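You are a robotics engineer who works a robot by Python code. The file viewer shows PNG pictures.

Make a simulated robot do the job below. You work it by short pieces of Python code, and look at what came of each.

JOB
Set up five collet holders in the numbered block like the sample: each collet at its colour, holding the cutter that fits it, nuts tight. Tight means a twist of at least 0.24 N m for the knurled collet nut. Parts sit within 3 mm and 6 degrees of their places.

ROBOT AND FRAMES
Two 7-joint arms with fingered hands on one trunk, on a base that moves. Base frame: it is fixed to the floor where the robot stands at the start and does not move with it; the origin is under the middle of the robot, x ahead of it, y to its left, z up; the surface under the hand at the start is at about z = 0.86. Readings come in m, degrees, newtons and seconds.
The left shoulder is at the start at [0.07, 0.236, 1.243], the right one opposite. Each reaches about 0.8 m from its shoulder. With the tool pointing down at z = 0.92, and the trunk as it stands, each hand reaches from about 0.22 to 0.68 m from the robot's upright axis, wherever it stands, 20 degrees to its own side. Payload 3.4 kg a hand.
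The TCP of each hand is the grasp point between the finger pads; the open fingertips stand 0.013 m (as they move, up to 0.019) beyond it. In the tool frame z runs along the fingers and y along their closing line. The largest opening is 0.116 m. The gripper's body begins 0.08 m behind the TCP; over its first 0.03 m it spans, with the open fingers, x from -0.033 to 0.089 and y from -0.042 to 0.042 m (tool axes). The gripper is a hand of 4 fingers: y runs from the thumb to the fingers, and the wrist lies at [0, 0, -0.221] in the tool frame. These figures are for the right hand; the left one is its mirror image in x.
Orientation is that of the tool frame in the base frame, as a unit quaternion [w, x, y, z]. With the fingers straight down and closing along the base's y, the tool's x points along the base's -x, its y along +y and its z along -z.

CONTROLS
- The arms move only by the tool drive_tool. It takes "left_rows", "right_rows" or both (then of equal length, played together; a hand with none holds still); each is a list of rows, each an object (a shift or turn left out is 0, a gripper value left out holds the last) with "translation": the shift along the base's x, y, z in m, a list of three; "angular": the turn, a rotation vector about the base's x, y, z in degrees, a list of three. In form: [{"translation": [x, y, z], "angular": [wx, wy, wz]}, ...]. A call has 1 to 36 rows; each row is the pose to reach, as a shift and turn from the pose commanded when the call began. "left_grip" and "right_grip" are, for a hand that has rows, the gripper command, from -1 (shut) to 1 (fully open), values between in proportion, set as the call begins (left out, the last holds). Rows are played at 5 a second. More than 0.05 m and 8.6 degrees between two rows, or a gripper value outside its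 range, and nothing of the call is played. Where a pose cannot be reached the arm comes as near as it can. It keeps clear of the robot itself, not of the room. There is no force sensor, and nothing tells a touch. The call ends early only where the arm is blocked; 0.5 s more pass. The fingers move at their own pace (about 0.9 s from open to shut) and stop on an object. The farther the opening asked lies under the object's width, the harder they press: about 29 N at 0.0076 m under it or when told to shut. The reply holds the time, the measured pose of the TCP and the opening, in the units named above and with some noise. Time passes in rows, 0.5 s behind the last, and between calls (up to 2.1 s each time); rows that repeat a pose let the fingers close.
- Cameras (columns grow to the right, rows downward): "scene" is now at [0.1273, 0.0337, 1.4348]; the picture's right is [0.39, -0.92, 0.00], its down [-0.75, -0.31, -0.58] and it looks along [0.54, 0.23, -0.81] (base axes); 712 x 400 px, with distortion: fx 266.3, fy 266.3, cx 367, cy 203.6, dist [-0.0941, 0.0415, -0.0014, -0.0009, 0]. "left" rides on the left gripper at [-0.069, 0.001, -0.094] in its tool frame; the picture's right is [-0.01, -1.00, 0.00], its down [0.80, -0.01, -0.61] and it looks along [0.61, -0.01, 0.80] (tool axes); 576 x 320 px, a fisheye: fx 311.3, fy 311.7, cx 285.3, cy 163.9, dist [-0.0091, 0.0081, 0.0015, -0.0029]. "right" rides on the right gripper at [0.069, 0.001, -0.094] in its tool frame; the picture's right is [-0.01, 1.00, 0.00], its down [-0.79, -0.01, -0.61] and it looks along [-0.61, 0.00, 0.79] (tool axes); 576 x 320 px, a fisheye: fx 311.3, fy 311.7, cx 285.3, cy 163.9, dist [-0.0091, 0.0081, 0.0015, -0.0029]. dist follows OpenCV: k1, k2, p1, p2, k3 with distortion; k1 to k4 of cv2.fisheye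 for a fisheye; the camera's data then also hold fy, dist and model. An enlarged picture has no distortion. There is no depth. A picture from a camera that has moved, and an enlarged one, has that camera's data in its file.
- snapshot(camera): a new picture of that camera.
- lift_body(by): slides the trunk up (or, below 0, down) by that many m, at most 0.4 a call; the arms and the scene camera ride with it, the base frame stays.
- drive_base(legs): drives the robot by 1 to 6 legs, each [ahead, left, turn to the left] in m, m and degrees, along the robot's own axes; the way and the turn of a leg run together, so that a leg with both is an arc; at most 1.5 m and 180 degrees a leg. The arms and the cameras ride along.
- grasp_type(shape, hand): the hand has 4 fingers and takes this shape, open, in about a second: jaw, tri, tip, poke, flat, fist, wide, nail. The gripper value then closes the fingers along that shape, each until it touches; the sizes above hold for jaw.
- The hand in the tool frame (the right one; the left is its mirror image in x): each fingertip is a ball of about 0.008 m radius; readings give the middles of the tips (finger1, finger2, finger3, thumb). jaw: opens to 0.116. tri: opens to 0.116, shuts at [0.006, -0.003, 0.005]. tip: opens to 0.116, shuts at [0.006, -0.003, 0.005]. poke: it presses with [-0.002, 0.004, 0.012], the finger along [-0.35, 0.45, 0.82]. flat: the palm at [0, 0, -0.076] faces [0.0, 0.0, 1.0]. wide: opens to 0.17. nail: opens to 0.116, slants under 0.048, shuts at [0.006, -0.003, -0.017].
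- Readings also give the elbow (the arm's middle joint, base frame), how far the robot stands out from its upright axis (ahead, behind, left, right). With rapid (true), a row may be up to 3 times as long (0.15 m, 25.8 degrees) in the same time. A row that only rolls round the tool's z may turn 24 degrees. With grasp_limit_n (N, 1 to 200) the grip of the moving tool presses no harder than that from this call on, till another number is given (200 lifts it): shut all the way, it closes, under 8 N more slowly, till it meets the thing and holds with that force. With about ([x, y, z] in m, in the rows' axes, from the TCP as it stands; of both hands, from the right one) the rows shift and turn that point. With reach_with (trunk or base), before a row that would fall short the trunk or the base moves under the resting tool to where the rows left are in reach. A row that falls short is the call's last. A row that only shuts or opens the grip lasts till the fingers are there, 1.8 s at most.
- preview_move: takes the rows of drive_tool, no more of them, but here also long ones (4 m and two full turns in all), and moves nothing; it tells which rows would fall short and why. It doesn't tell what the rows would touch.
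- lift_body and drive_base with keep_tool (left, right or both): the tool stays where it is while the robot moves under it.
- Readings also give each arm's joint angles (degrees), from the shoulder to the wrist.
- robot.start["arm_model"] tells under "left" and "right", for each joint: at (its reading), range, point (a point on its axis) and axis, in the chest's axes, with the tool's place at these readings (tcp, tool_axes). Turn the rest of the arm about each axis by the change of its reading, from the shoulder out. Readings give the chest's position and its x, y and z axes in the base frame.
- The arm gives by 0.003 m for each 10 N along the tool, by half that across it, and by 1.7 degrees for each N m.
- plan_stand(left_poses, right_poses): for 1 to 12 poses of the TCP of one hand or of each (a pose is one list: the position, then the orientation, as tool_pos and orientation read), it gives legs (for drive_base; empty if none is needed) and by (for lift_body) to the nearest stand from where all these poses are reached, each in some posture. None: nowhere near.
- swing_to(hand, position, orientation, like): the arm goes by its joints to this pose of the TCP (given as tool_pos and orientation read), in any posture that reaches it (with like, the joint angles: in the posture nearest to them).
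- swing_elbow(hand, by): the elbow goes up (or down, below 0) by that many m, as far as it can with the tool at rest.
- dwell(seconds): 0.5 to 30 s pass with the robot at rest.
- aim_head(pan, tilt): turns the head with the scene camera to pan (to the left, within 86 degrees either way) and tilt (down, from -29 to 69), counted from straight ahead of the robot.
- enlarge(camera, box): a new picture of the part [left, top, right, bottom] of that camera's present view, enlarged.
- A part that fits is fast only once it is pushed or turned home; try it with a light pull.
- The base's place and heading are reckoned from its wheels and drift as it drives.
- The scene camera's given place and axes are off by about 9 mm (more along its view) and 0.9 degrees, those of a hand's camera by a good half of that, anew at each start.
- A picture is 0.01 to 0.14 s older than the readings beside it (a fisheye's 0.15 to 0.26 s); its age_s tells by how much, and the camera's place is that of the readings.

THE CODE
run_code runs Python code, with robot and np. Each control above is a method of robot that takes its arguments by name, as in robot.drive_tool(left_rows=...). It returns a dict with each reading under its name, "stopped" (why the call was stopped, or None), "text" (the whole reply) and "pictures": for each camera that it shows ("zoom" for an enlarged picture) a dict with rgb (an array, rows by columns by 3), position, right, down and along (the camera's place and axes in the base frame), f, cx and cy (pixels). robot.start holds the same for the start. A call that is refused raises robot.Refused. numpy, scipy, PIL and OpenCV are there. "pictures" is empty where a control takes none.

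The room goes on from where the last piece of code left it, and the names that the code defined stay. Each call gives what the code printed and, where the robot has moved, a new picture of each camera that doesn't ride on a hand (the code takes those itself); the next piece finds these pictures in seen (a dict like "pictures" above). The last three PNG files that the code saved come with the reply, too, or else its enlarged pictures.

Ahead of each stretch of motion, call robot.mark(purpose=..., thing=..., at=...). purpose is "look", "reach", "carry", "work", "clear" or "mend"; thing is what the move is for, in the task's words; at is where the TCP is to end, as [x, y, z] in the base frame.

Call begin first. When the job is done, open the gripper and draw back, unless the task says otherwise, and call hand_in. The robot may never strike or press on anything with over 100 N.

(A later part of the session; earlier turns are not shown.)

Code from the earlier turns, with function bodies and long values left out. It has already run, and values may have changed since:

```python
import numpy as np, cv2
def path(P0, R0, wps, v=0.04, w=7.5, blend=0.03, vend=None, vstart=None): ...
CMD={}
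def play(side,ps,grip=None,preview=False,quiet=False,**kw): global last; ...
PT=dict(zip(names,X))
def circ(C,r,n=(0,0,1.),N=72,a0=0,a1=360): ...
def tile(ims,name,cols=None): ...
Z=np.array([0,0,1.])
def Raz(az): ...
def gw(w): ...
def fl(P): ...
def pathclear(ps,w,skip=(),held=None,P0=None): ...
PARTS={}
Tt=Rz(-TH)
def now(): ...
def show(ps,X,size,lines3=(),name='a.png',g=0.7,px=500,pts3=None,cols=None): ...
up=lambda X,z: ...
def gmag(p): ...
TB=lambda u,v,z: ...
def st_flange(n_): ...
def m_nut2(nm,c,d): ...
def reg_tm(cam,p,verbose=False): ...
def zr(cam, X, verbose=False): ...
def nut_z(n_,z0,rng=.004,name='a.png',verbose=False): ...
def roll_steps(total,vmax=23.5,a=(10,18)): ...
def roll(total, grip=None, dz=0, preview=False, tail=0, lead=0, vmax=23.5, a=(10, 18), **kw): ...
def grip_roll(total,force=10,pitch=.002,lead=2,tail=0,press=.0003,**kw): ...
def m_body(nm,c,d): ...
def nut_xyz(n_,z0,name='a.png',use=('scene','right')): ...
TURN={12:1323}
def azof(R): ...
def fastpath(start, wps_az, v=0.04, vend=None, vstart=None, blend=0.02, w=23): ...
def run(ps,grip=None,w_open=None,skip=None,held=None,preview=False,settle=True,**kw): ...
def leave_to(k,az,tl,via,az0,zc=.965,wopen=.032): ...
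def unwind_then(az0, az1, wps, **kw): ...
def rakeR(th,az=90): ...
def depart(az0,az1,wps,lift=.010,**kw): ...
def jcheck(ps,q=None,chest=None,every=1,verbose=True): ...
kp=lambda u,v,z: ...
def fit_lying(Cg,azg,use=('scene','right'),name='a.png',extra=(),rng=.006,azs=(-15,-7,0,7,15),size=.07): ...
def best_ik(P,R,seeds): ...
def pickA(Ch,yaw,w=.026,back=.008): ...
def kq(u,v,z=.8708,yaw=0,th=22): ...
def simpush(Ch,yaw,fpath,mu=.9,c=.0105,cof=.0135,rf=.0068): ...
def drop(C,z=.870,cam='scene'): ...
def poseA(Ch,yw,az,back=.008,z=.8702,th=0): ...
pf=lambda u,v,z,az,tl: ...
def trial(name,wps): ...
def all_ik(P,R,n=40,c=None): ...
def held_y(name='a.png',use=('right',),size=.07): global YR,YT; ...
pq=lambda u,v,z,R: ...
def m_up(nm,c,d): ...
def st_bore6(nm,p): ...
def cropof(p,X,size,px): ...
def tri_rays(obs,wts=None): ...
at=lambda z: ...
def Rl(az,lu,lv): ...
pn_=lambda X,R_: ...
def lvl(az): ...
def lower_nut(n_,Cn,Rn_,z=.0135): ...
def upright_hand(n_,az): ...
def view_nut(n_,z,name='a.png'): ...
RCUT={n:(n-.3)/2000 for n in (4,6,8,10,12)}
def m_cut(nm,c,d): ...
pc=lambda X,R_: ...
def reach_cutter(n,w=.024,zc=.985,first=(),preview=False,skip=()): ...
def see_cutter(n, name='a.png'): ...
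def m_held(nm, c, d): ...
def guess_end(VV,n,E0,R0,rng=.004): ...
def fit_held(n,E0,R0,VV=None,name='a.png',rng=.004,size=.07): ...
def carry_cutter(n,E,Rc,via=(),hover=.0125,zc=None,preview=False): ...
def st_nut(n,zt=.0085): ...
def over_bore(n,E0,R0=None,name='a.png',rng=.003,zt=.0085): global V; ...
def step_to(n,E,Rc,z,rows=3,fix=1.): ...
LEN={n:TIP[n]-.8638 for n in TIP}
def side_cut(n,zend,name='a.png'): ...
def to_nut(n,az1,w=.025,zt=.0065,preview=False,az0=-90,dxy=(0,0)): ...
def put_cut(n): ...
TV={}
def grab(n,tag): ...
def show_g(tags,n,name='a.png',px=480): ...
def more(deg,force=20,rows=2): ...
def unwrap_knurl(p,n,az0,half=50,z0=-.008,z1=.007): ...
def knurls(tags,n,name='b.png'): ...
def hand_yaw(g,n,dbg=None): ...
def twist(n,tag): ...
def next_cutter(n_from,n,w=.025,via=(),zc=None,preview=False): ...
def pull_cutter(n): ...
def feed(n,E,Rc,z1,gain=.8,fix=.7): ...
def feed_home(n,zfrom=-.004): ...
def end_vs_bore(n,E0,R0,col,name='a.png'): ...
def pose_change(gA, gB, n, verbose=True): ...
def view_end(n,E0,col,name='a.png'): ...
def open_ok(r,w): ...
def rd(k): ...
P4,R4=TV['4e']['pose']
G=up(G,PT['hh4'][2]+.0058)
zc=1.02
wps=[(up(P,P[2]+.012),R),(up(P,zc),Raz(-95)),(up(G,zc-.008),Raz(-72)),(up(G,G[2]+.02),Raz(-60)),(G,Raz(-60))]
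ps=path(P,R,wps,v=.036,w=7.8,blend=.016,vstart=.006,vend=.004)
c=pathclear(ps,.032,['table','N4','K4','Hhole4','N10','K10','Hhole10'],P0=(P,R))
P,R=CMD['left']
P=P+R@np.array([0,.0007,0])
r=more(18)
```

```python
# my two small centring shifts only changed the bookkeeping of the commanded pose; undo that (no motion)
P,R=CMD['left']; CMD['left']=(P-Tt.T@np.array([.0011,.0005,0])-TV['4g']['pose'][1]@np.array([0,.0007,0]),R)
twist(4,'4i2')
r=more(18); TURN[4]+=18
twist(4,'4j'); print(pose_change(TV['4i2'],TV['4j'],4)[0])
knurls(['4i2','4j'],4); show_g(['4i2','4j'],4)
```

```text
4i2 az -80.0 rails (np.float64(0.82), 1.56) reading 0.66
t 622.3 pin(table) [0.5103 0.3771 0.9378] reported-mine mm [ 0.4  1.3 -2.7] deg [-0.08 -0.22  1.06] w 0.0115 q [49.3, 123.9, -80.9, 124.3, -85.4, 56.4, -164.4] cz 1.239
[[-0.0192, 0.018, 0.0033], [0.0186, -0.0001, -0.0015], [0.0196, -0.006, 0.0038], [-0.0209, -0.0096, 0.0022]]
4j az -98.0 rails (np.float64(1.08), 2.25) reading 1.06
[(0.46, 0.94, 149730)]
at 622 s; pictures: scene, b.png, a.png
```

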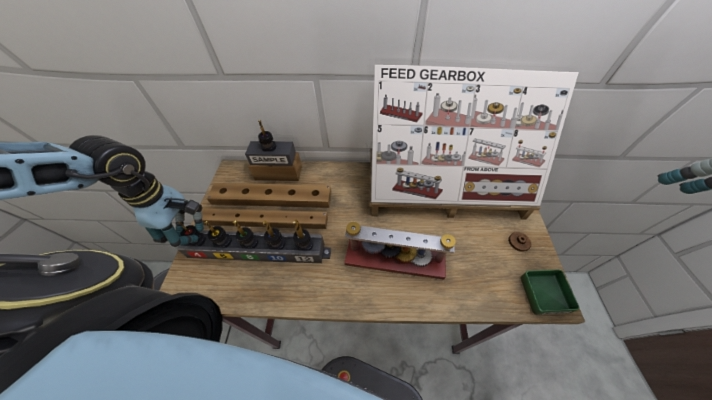

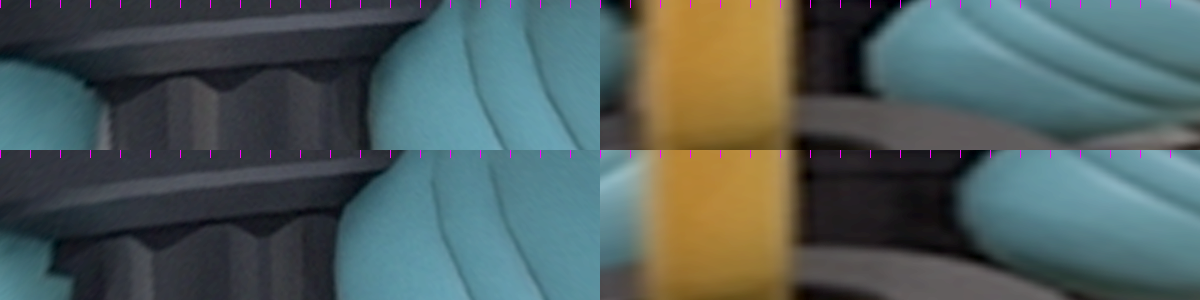

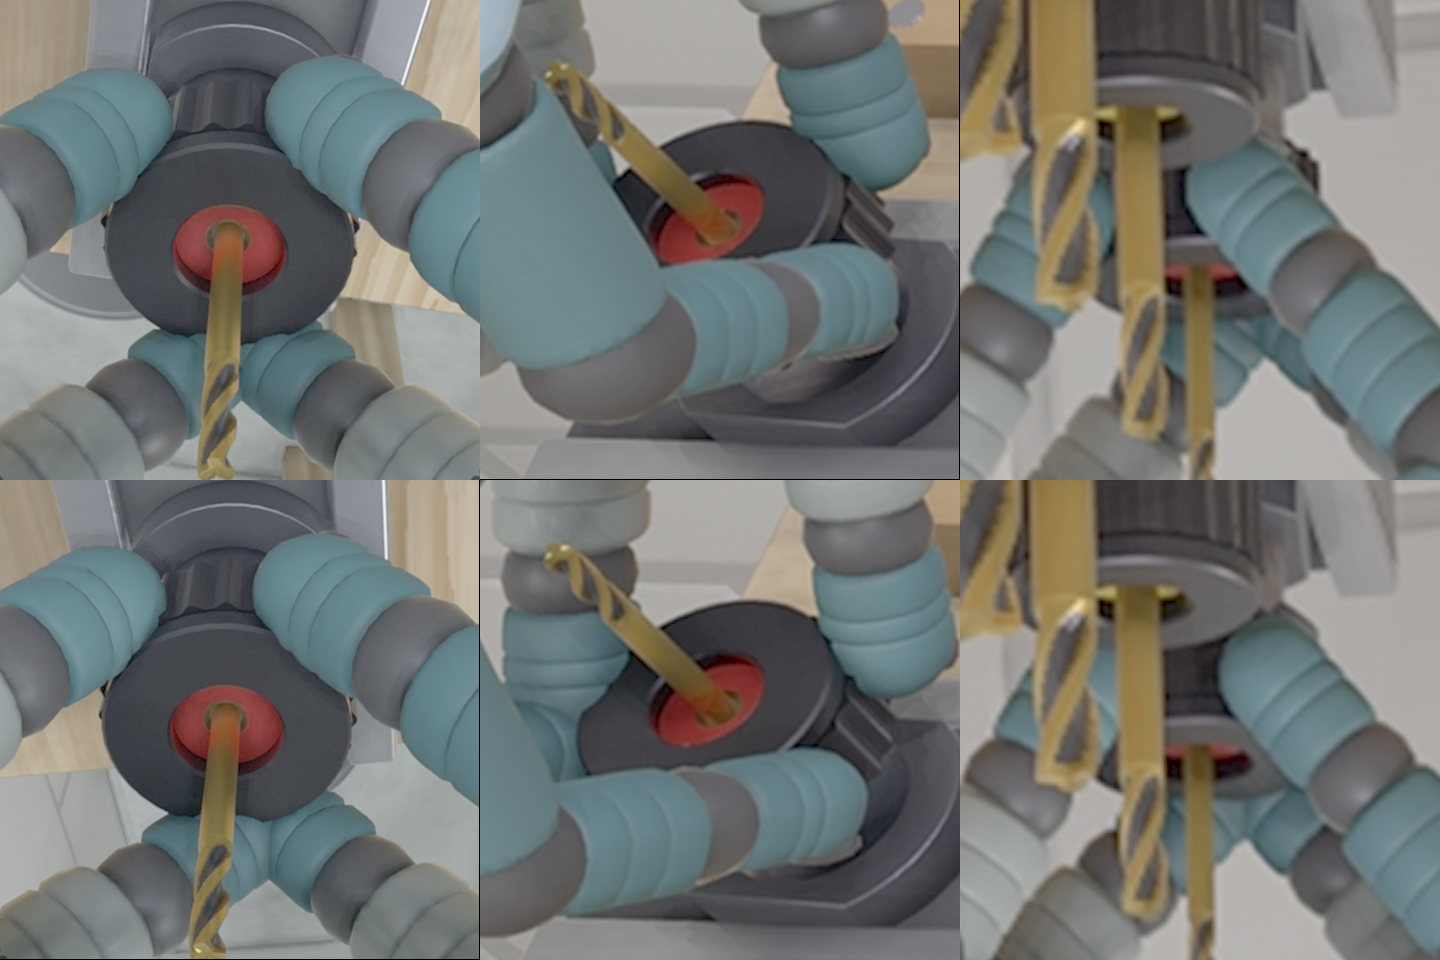

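```python
P,R=CMD['left']
robot.mark(purpose='clear',thing='collet nut',at=fl(P+Z*.11))
r=play('left',[(P,R)],grip=gw(.032),quiet=True); print(r['t'],r['left_fingertips'],r['left_joint angles'])
twist(4,'4k'); print(pose_change(TV['4j'],TV['4k'],4)[0])
def kn_sc(p,n):
    c=Tt@(p['position']-PT['hh%d'%n]); return unwrap_knurl(p,n,np.degrees(np.arctan2(c[1],c[0])))
ims=[]
for a,b,n in (('4e','4g',4),('4j','4k',4)): ims+=[kn_sc(TV[a]['sc'],n),kn_sc(TV[b]['sc'],n)]
NOW={n:zr('scene',PT['hh%d'%n]+Z*.002) for n in (6,8,10,12)}
for a,n in (('6q',6),('8b',8),('10h',10),('6',12)): ims+=[kn_sc(TV[a]['sc'],n),kn_sc(NOW[n],n)]
tile(ims,'b.png',2)
ims=[]
for a,n in (('6q',6),('8b',8),('10h',10),('6',12)):
    X=PT['hh%d'%n]-Z*.002; ims+=show([TV[a]['sc'],NOW[n]],X,.06,[],None,px=450)
tile([ims[i] for i in (0,2,4,6,1,3,5,7)],'a.png',4)
```

```text
624.0 [[-0.0188, 0.0254, 0.0041], [0.0201, 0.0251, 0.0044], [0.0188, -0.024, 0.0049], [-0.0192, -0.0237, 0.0043]] [49.2, 123.6, -80.7, 124.2, -85.2, 56.8, -165.2]
4k az -98.0 rails (np.float64(0.08), 2.07) reading 0.09
[(-0.97, 0.91, 186377)]
at 624 s; pictures: scene, b.png, a.png
```

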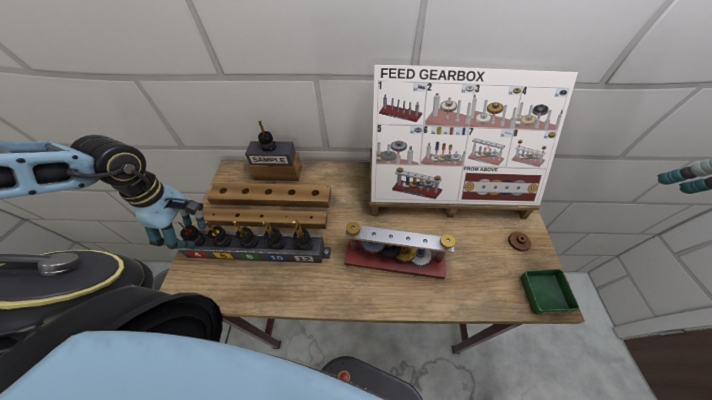

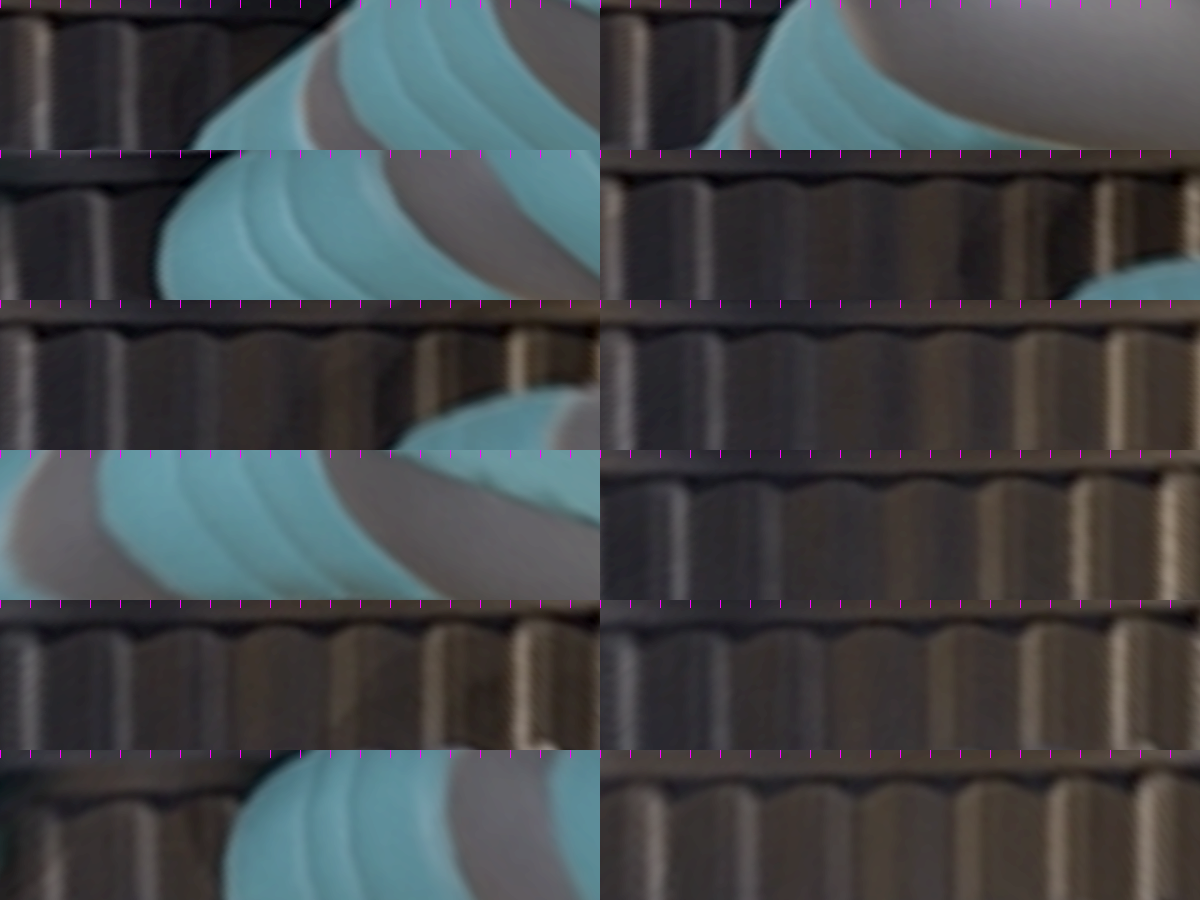

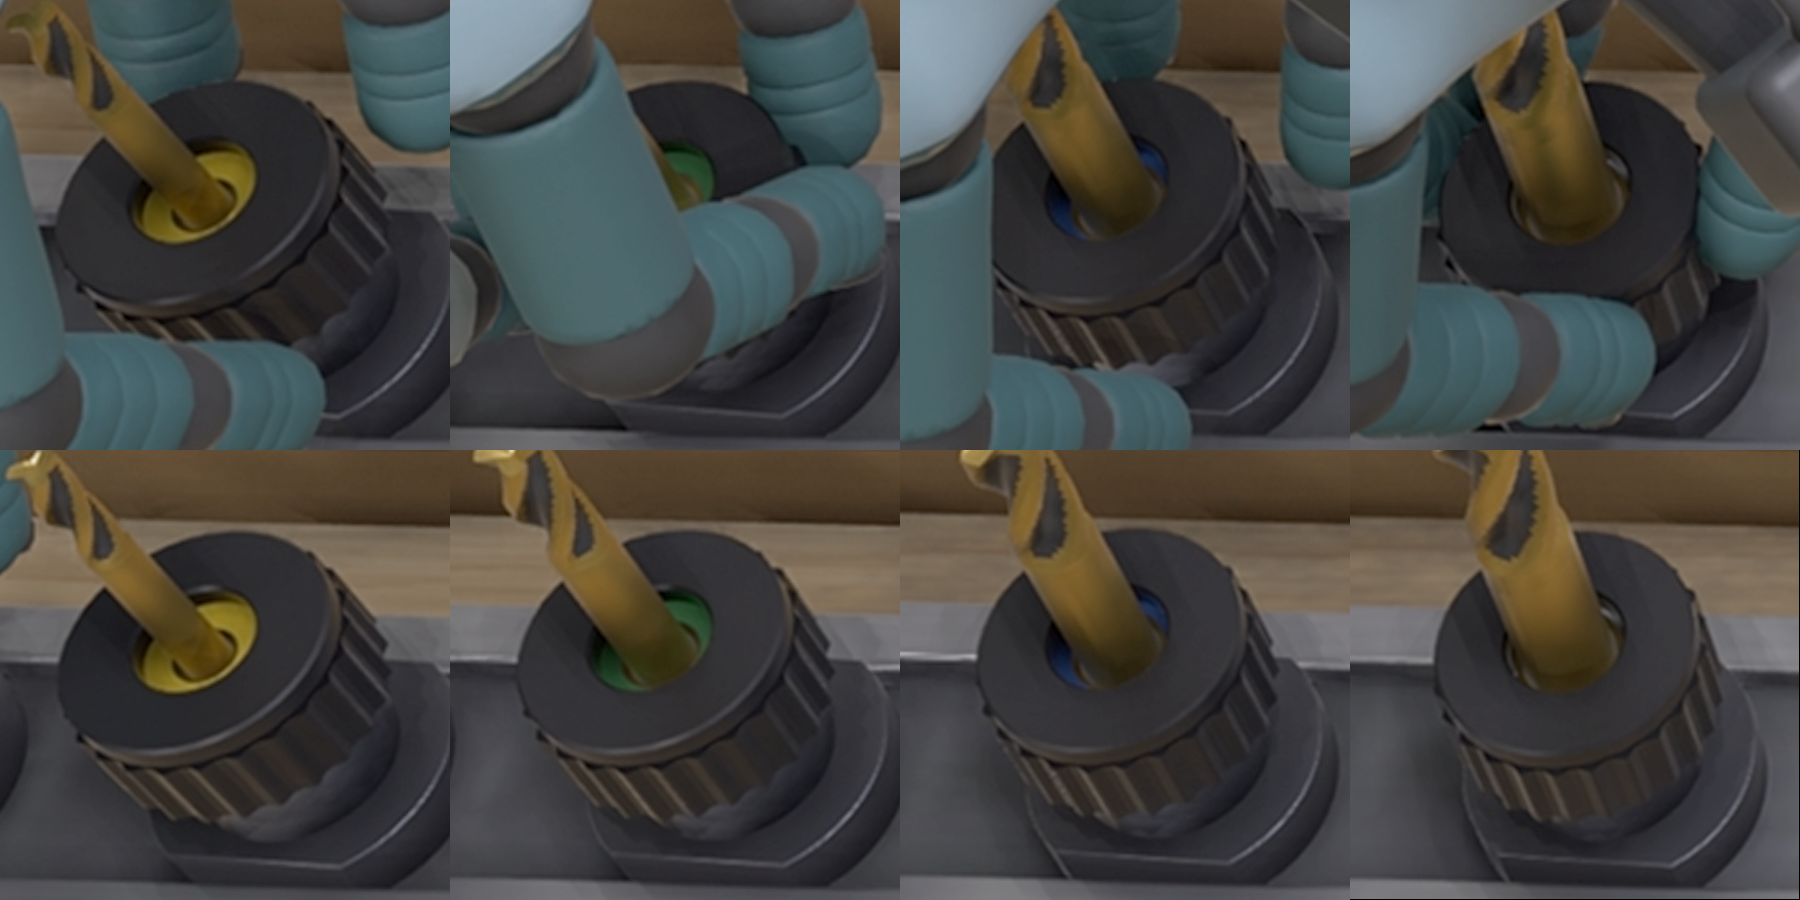

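```python
P,R=now(); G=PT['hh8']+Tt.T@np.array([.0008,.0010,.0058]); zc=1.014
wps=[(up(P,P[2]+.012),R),(up(P,zc-.004),Raz(-90)),(up(G,zc+.004),Raz(-75)),(up(G,G[2]+.02),Raz(-62)),(G,Raz(-62))]
ps=path(P,R,wps,v=.036,w=7.8,blend=.016,vstart=.006,vend=.004)
c=pathclear(ps,.032,['table','N4','K4','Hhole4','N8','K8','Hhole8'],P0=(P,R)); print(len(ps),c); o=jcheck(ps)
assert c[0][1]>5 and o[:,7:].max()<.5
robot.mark(purpose='reach',thing='collet nut',at=fl(G))
r=run(ps); print(r['left_fingertips'])
twist(8,'8c'); show_g(['8c'],8)
```

```text
10 [('N6', 10.4), ('N10', 11.1), ('c8', 14.7), ('Hhole6', 16.7)]
margins [107.  18.  68.   6.  69.  42.   6.] err [0. 0.] q end [ 41. 110. -65. 136. -95.  64. -99.]
t 626.7 pin(table) [0.523  0.2518 0.938 ] reported-mine mm [-1.6 -1.1 -0.9] deg [-0.07 -0.03  0.19] w 0.0333 q [39.1, 110.6, -63.5, 136.8, -95.4, 62.8, -98.4] cz 1.238
[[-0.0188, 0.0254, 0.0041], [0.0201, 0.0251, 0.0044], [0.0188, -0.024, 0.0049], [-0.0192, -0.0237, 0.0043]]
8c az -62.0 rails (np.float64(0.1), 2.35) reading 0.19
at 627 s; pictures: scene, a.png
```

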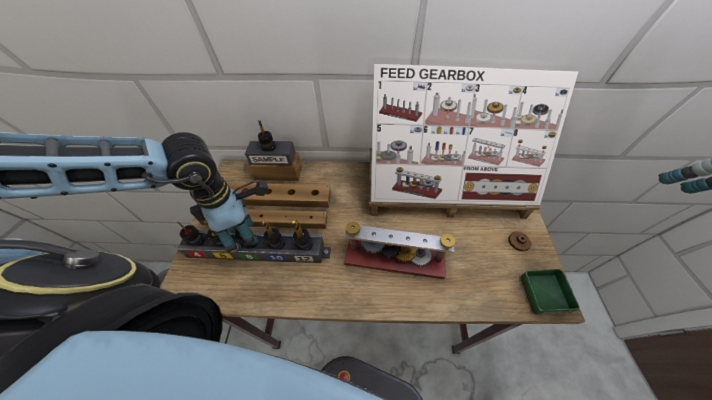

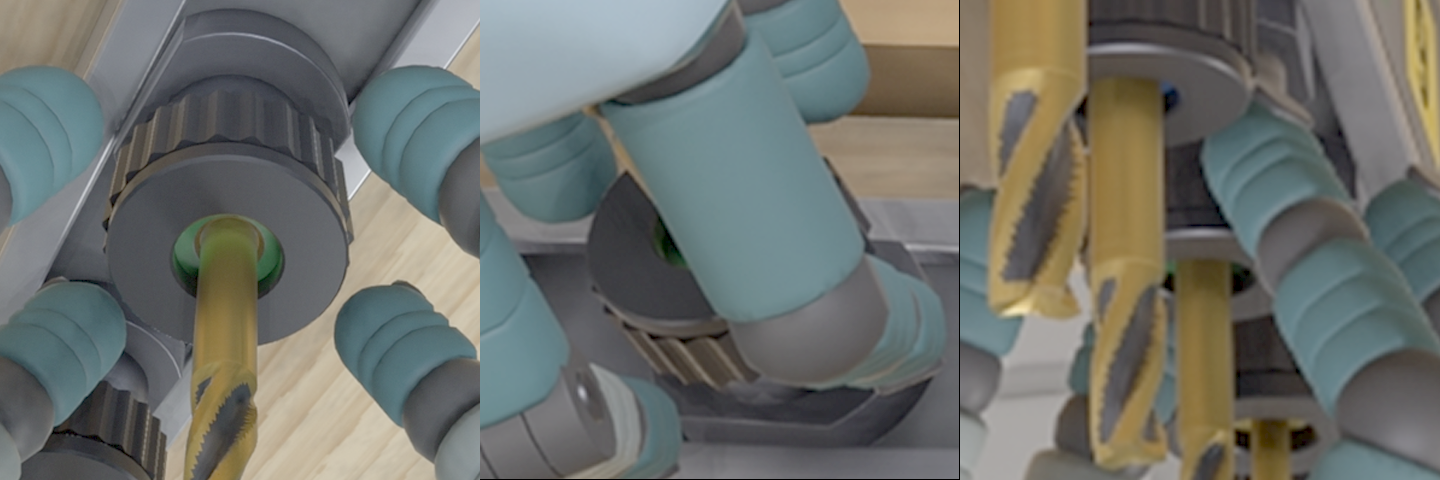

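```python
robot.mark(purpose='work',thing='collet nut',at=fl(now()[0]))
r=grip_roll(24,force=20,pitch=.0015,lead=3,tail=1,press=0,vmax=9,a=(7,9)); print(r['left_fingertips']); TURN[8]+=24
twist(8,'8d'); print(pose_change(TV['8c'],TV['8d'],8)[0])
knurls(['8c','8d'],8); show_g(['8d'],8)
```

```text
t 629.3 pin(table) [0.5156 0.2495 0.9379] reported-mine mm [ 0.2 -0.3 -0.9] deg [ 0.07 -0.03  0.99] w 0.0123 q [40.6, 110.2, -65.0, 136.6, -95.9, 63.2, -121.9] cz 1.2389
[[-0.0194, 0.0151, 0.0042], [0.0185, -0.0012, 0.0007], [0.0191, -0.0066, 0.0033], [-0.0224, -0.0115, 0.0031]]
8d az -86.0 rails (np.float64(1.6), 3.67) reading 0.99
[(1.48, 0.74, 112315)]
at 629 s; pictures: scene, b.png, a.png
```

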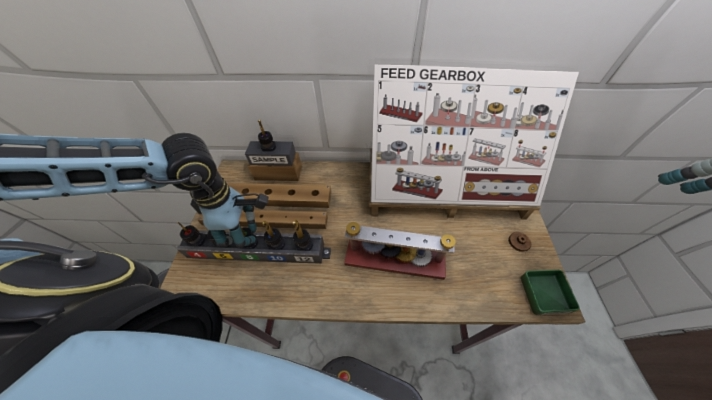

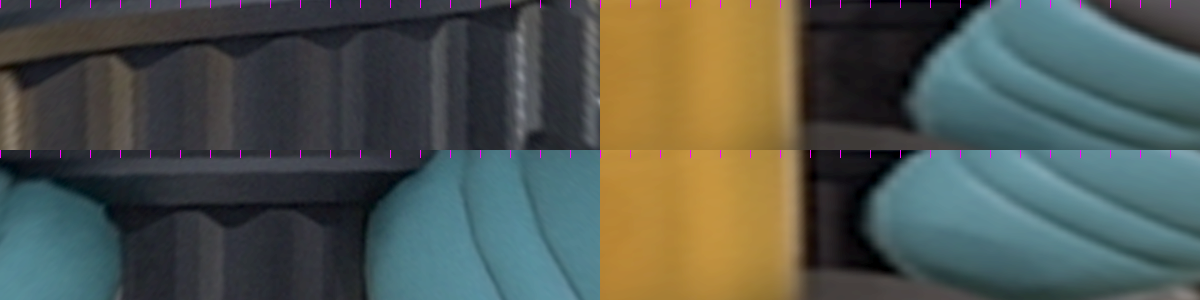

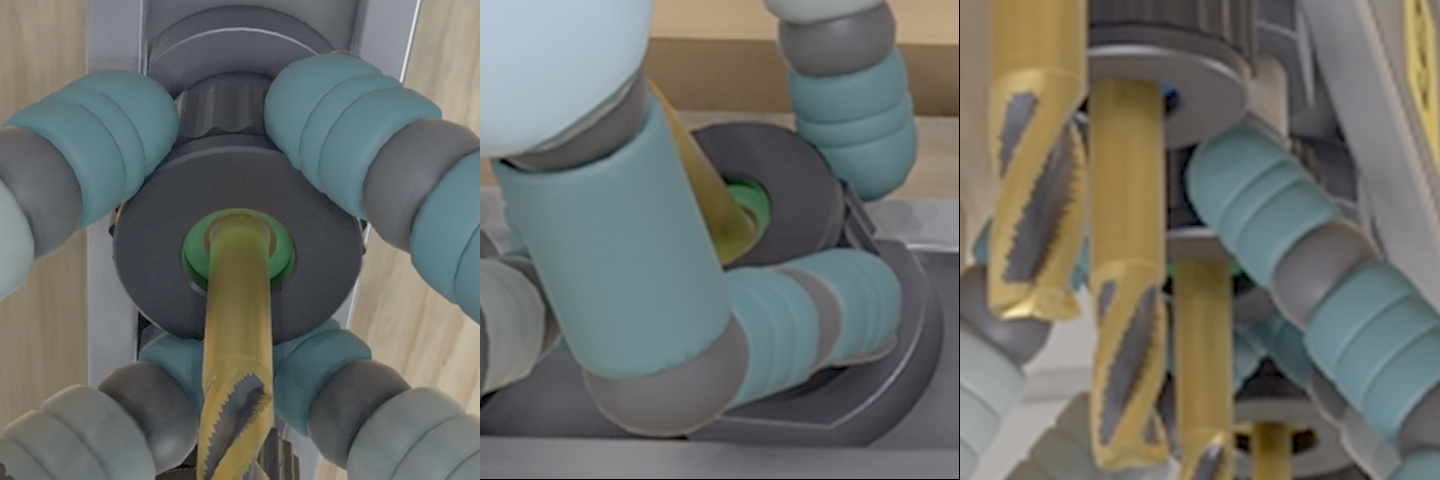

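```python
r=more(10); TURN[8]+=10
twist(8,'8e')
P,R=CMD['left']
robot.mark(purpose='clear',thing='collet nut',at=fl(P+Z*.11))
r=play('left',[(P,R)],grip=gw(.032),quiet=True); print(r['t'],r['left_fingertips'],r['left_joint angles'])
twist(8,'8f'); print(pose_change(TV['8e'],TV['8f'],8)[0])
tile([kn_sc(NOW[8],8),kn_sc(TV['8f']['sc'],8)]+[unwrap_knurl(TV[k]['z'],8,azof(TV[k]['pose'][1])) for k in ('8d','8e')],'b.png',1); show_g(['8e','8f'],8)
```

```text
t 630.3 pin(table) [0.5123 0.2495 0.9379] reported-mine mm [ 0.5  0.8 -2.5] deg [ 0.02 -0.41  1.05] w 0.0115 q [40.1, 110.4, -64.7, 136.8, -96.2, 62.9, -131.6] cz 1.239
[[-0.0194, 0.0151, 0.0042], [0.0188, -0.0033, -0.0015], [0.0193, -0.0085, 0.0029], [-0.0222, -0.0102, 0.0025]]
8e az -96.0 rails (np.float64(1.08), 2.8) reading 1.05
632.0 [[-0.0193, 0.024, 0.0056], [0.0184, 0.0246, 0.0052], [0.0187, -0.024, 0.0043], [-0.0185, -0.0242, 0.005]] [40.1, 110.3, -64.6, 136.7, -95.8, 63.1, -132.5]
8f az -96.0 rails (np.float64(0.12), 2.34) reading 0.22
[(-1.0, 0.9, 194793)]
at 632 s; pictures: scene, b.png, a.png
```

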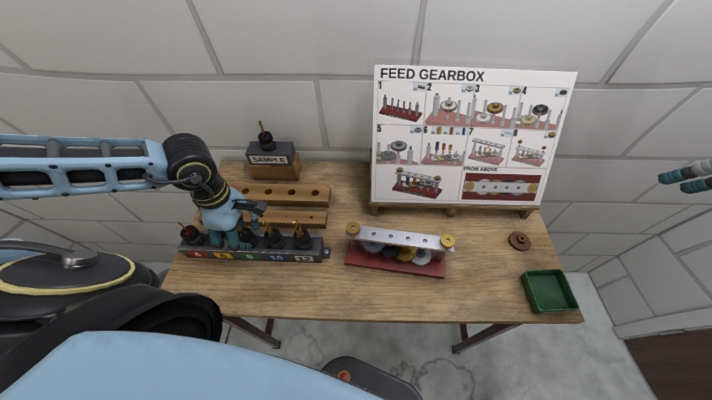

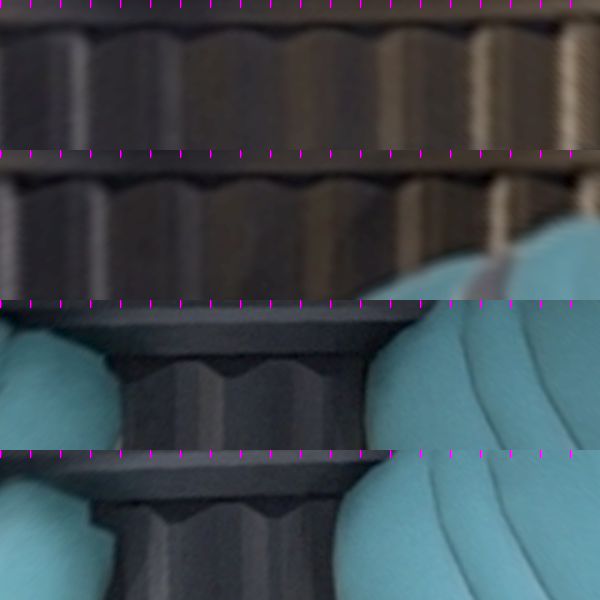

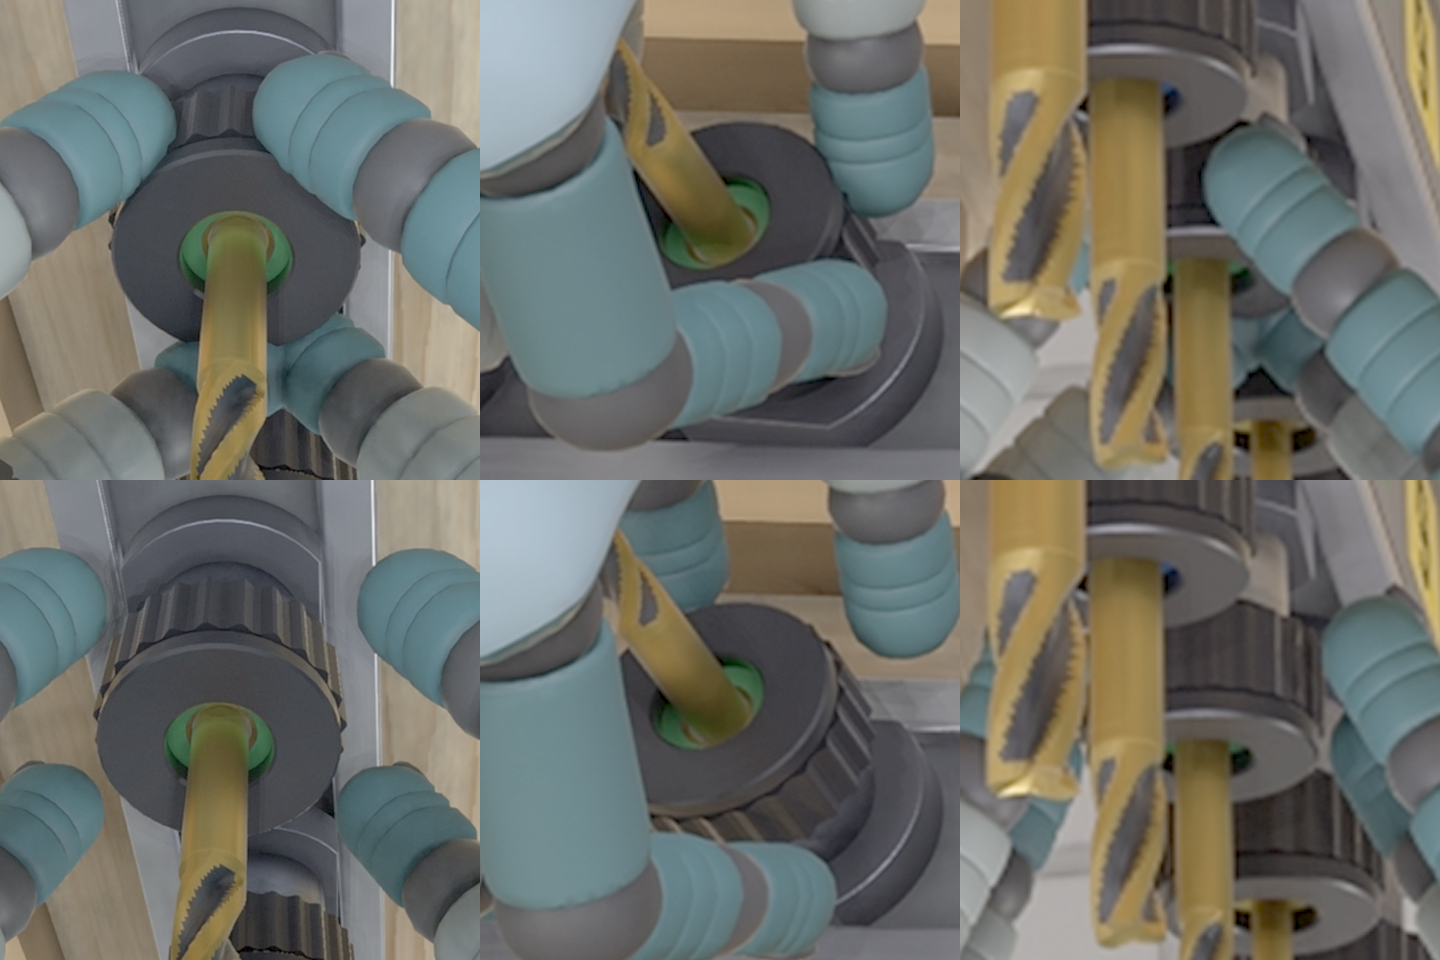

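```python
P,R=now(); G=TB(.50,.42,1.13)
wps=[(up(P,P[2]+.012),R),(up(P,1.03),Raz(-88)),(G,Raz(-50))]
ps=path(P,R,wps,v=.04,w=7.8,blend=.02,vstart=.006,vend=.006)
for w in (.032,.07,.116): print(w,pathclear(ps,w,['table','N8','K8','Hhole8'],P0=(P,R)))
o=jcheck(ps); c=pathclear(ps,.116,['table','N8','K8','Hhole8'],P0=(P,R))
if c[0][1]>5 and o[:,7:].max()<.5:
    robot.mark(purpose='clear',thing='collet holders',at=fl(G))
    r=run(ps,grip=1); print(r['left_fingertips'],r['stopped'])
    X=PT['hh8']+Z*.0
    p=robot.enlarge(camera='scene',box=[165,110,345,275])['pictures']['zoom']
    from PIL import Image
    Image.fromarray(p['rgb']).save('a.png'); print(p['rgb'].shape)
```

```text
0.032 [('c8', 17.2), ('N6', 20.7), ('N10', 23.1), ('block', 24.5)]
0.07 [('block', 27.9), ('N6', 30.4), ('c8', 30.4), ('N10', 32.9)]
0.116 [('c8', 31.1), ('c10', 33.1), ('c12', 35.8), ('block', 42.1)]
margins [107.   8.  84.   6.  71.  29.  38.] err [0. 0.] q end [  56.  139.  -56.  120.  -63.   86. -130.]
t 634.7 pin(table) [0.5123 0.4058 1.125 ] reported-mine mm [-0.9 -1.2 -1.6] deg [-0.13 -0.18  0.19] w 0.1157 q [59.5, 137.8, -56.9, 120.9, -65.2, 87.6, -129.0] cz 1.24
[[-0.0189, 0.0669, 0.0053], [0.019, 0.0661, 0.0057], [0.0192, -0.0653, 0.0043], [-0.0191, -0.0662, 0.0047]] None
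(398, 712, 3)
at 635 s; pictures: scene, a.png
```

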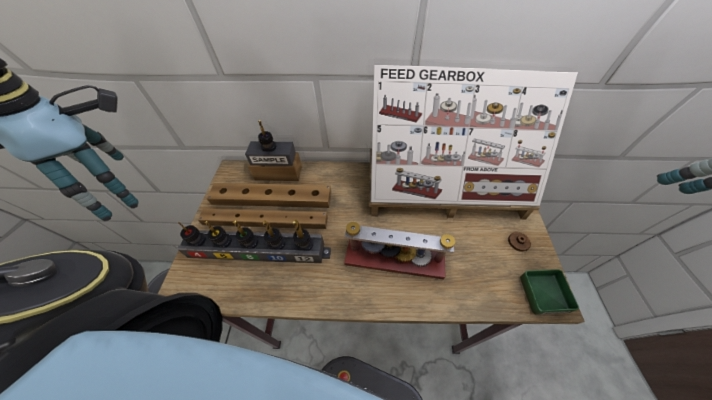

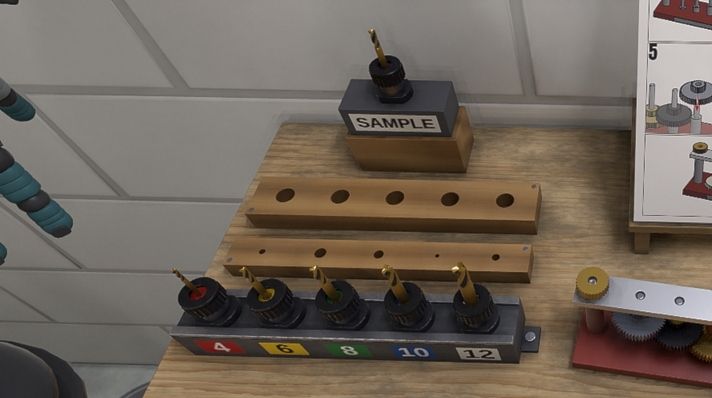

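```python
top=[];bot=[]
for n in (4,6,8,10,12):
    T_=PT['hh%d'%n]; X=T_+Z*.018
    ov=[circ(T_+Z*.008,.0145,Z),circ(T_+Z*(LEN[n]-.0245),RCUT[n],Z),np.array([T_+Z*.008,T_+Z*(LEN[n]-.0245)])]
    top+=show([zr('scene',X)],X,.11,ov,None,px=390); bot+=show([zr('right',X)],X,.11,ov,None,px=390)
tile(top+bot,'a.png',5)
for n in (4,6,8,10,12):
    try: print(n,nut_xyz(n,.008,name='c.png'))
    except Exception as e: print(n,e)
s0=robot.start['pictures']['scene']['rgb']; s1=robot.snapshot(camera='scene')['pictures']['scene']['rgb']
Image.fromarray(np.vstack([s0,s1])).save('b.png')
tile(top+bot,'a.png',5)
```

```text
fit [('s0', '30/30'), ('s1', '20/20'), ('r0', '28/30'), ('r1', '4/20')] {}
nut top-nose [-0.52 -0.69  8.36]
4 [-0.0002 -0.0008  0.0084]
fit [('s0', '29/30'), ('s1', '20/20'), ('r0', '26/30'), ('r1', '9/20')] {}
nut top-nose [-0.65 -0.95  8.42]
6 [-0.0002 -0.0011  0.0084]
fit [('s0', '26/30'), ('s1', '18/20'), ('r0', '23/30'), ('r1', '11/20')] {}
nut top-nose [-0.47 -0.61  8.27]
8 [-0.0002 -0.0007  0.0083]
fit [('s0', '28/30'), ('s1', '17/20'), ('r0', '16/30'), ('r1', '10/20')] {}
nut top-nose [-0.01 -0.68  8.12]
10 [ 0.0002 -0.0006  0.0081]
fit [('s0', '28/30'), ('s1', '13/20'), ('r0', '22/30'), ('r1', '16/20')] {}
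nut top-nose [-0.53 -0.68  8.18]
12 [-0.0002 -0.0008  0.0082]
at 635 s; pictures: c.png, b.png, a.png
```

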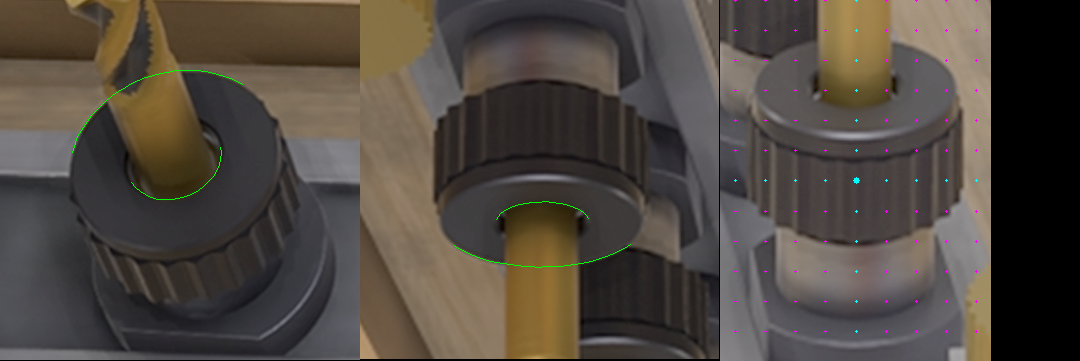

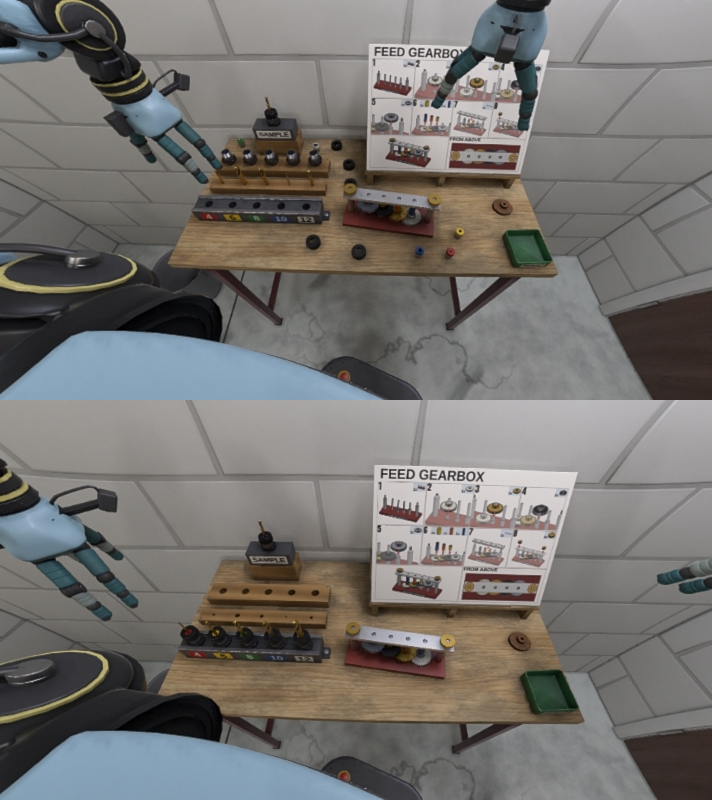

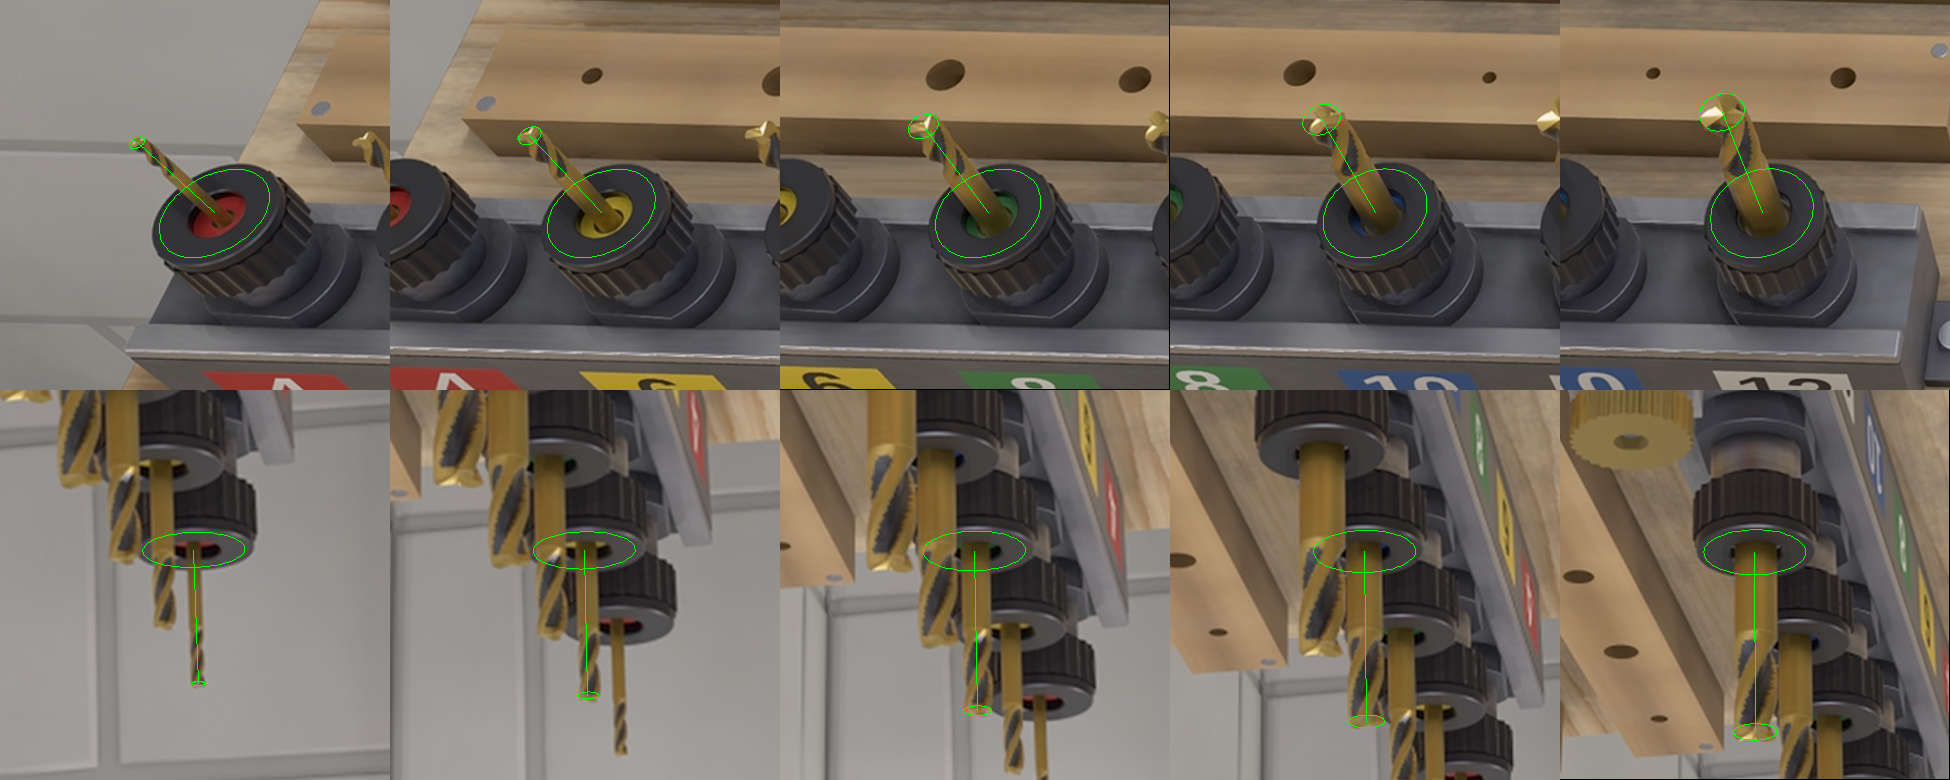

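```python
print([k for k in PT.keys()])
p=robot.enlarge(camera='scene',box=[240,112,296,160])['pictures']['zoom']
def ray(p,x,y):
    d=np.array(p['along'])+np.array(p['right'])*(x-p['cx'])/p['f']+np.array(p['down'])*(y-p['cy'])/p['f']; return d/np.linalg.norm(d)
print({k:np.round(Tt@v,4) for k,v in PT.items() if 's' in k.lower()})
Image.fromarray(p['rgb']).save('a.png')
q=robot.snapshot(camera='right')['pictures']['right']; Image.fromarray(q['rgb']).save('b.png')
```

```text
['blue', 'gb1', 'gb2', 'gb3', 'gb4', 'green', 'h1', 'h2', 'h3', 'h4', 'h5', 'hole10', 'hole12', 'hole4', 'hole6', 'hole8', 'nutA', 'nutB', 'nutC', 'nutD', 'nutE', 'red', 'scr1', 'scr2', 'scr3', 'scr4', 'tabFL', 'white', 'yellow', 'blkFLtop', 'blkFRtop', 'blkBRtop', 'woodFLtop', 'woodFRtop', 'woodBRbot', 'sampletip', 'samplenut', 'postBL', 'ledgeFL', 'gbn', 'gbm', 'gbbaseFL', 'c6', 'c12', 'c10', 'c4', 'c8', 'tabBL', 'hh4', 'hh6', 'hh8', 'hh10', 'hh12']
{'scr1': array([0.6112, 0.1081, 0.8853]), 'scr2': array([0.6974, 0.108 , 0.8894]), 'scr3': array([0.5873, 0.4267, 0.8853]), 'scr4': array([0.6531, 0.4264, 0.8895]), 'sampletip': array([0.7676, 0.2666, 1.0499]), 'samplenut': array([0.768 , 0.267 , 1.0055]), 'postBL': array([ 0.6213, -0.0107,  0.9286]), 'gbbaseFL': array([0.483 , 0.0469, 0.8766])}
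at 635 s; pictures: a.png, b.png
```

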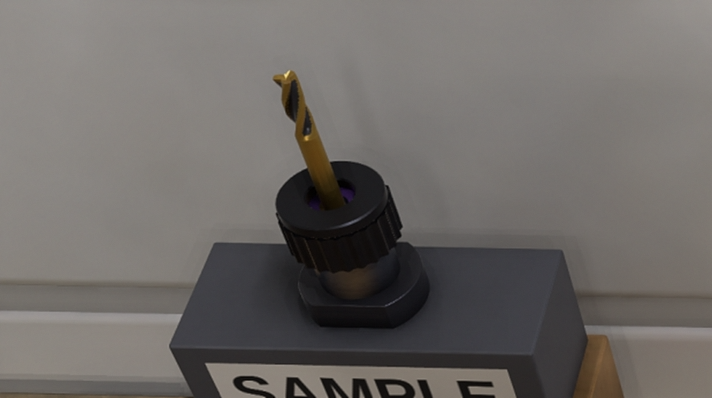

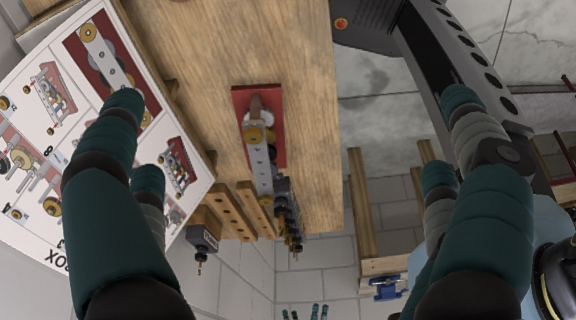

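Request:
hand_in()

```text
Handed in.
```

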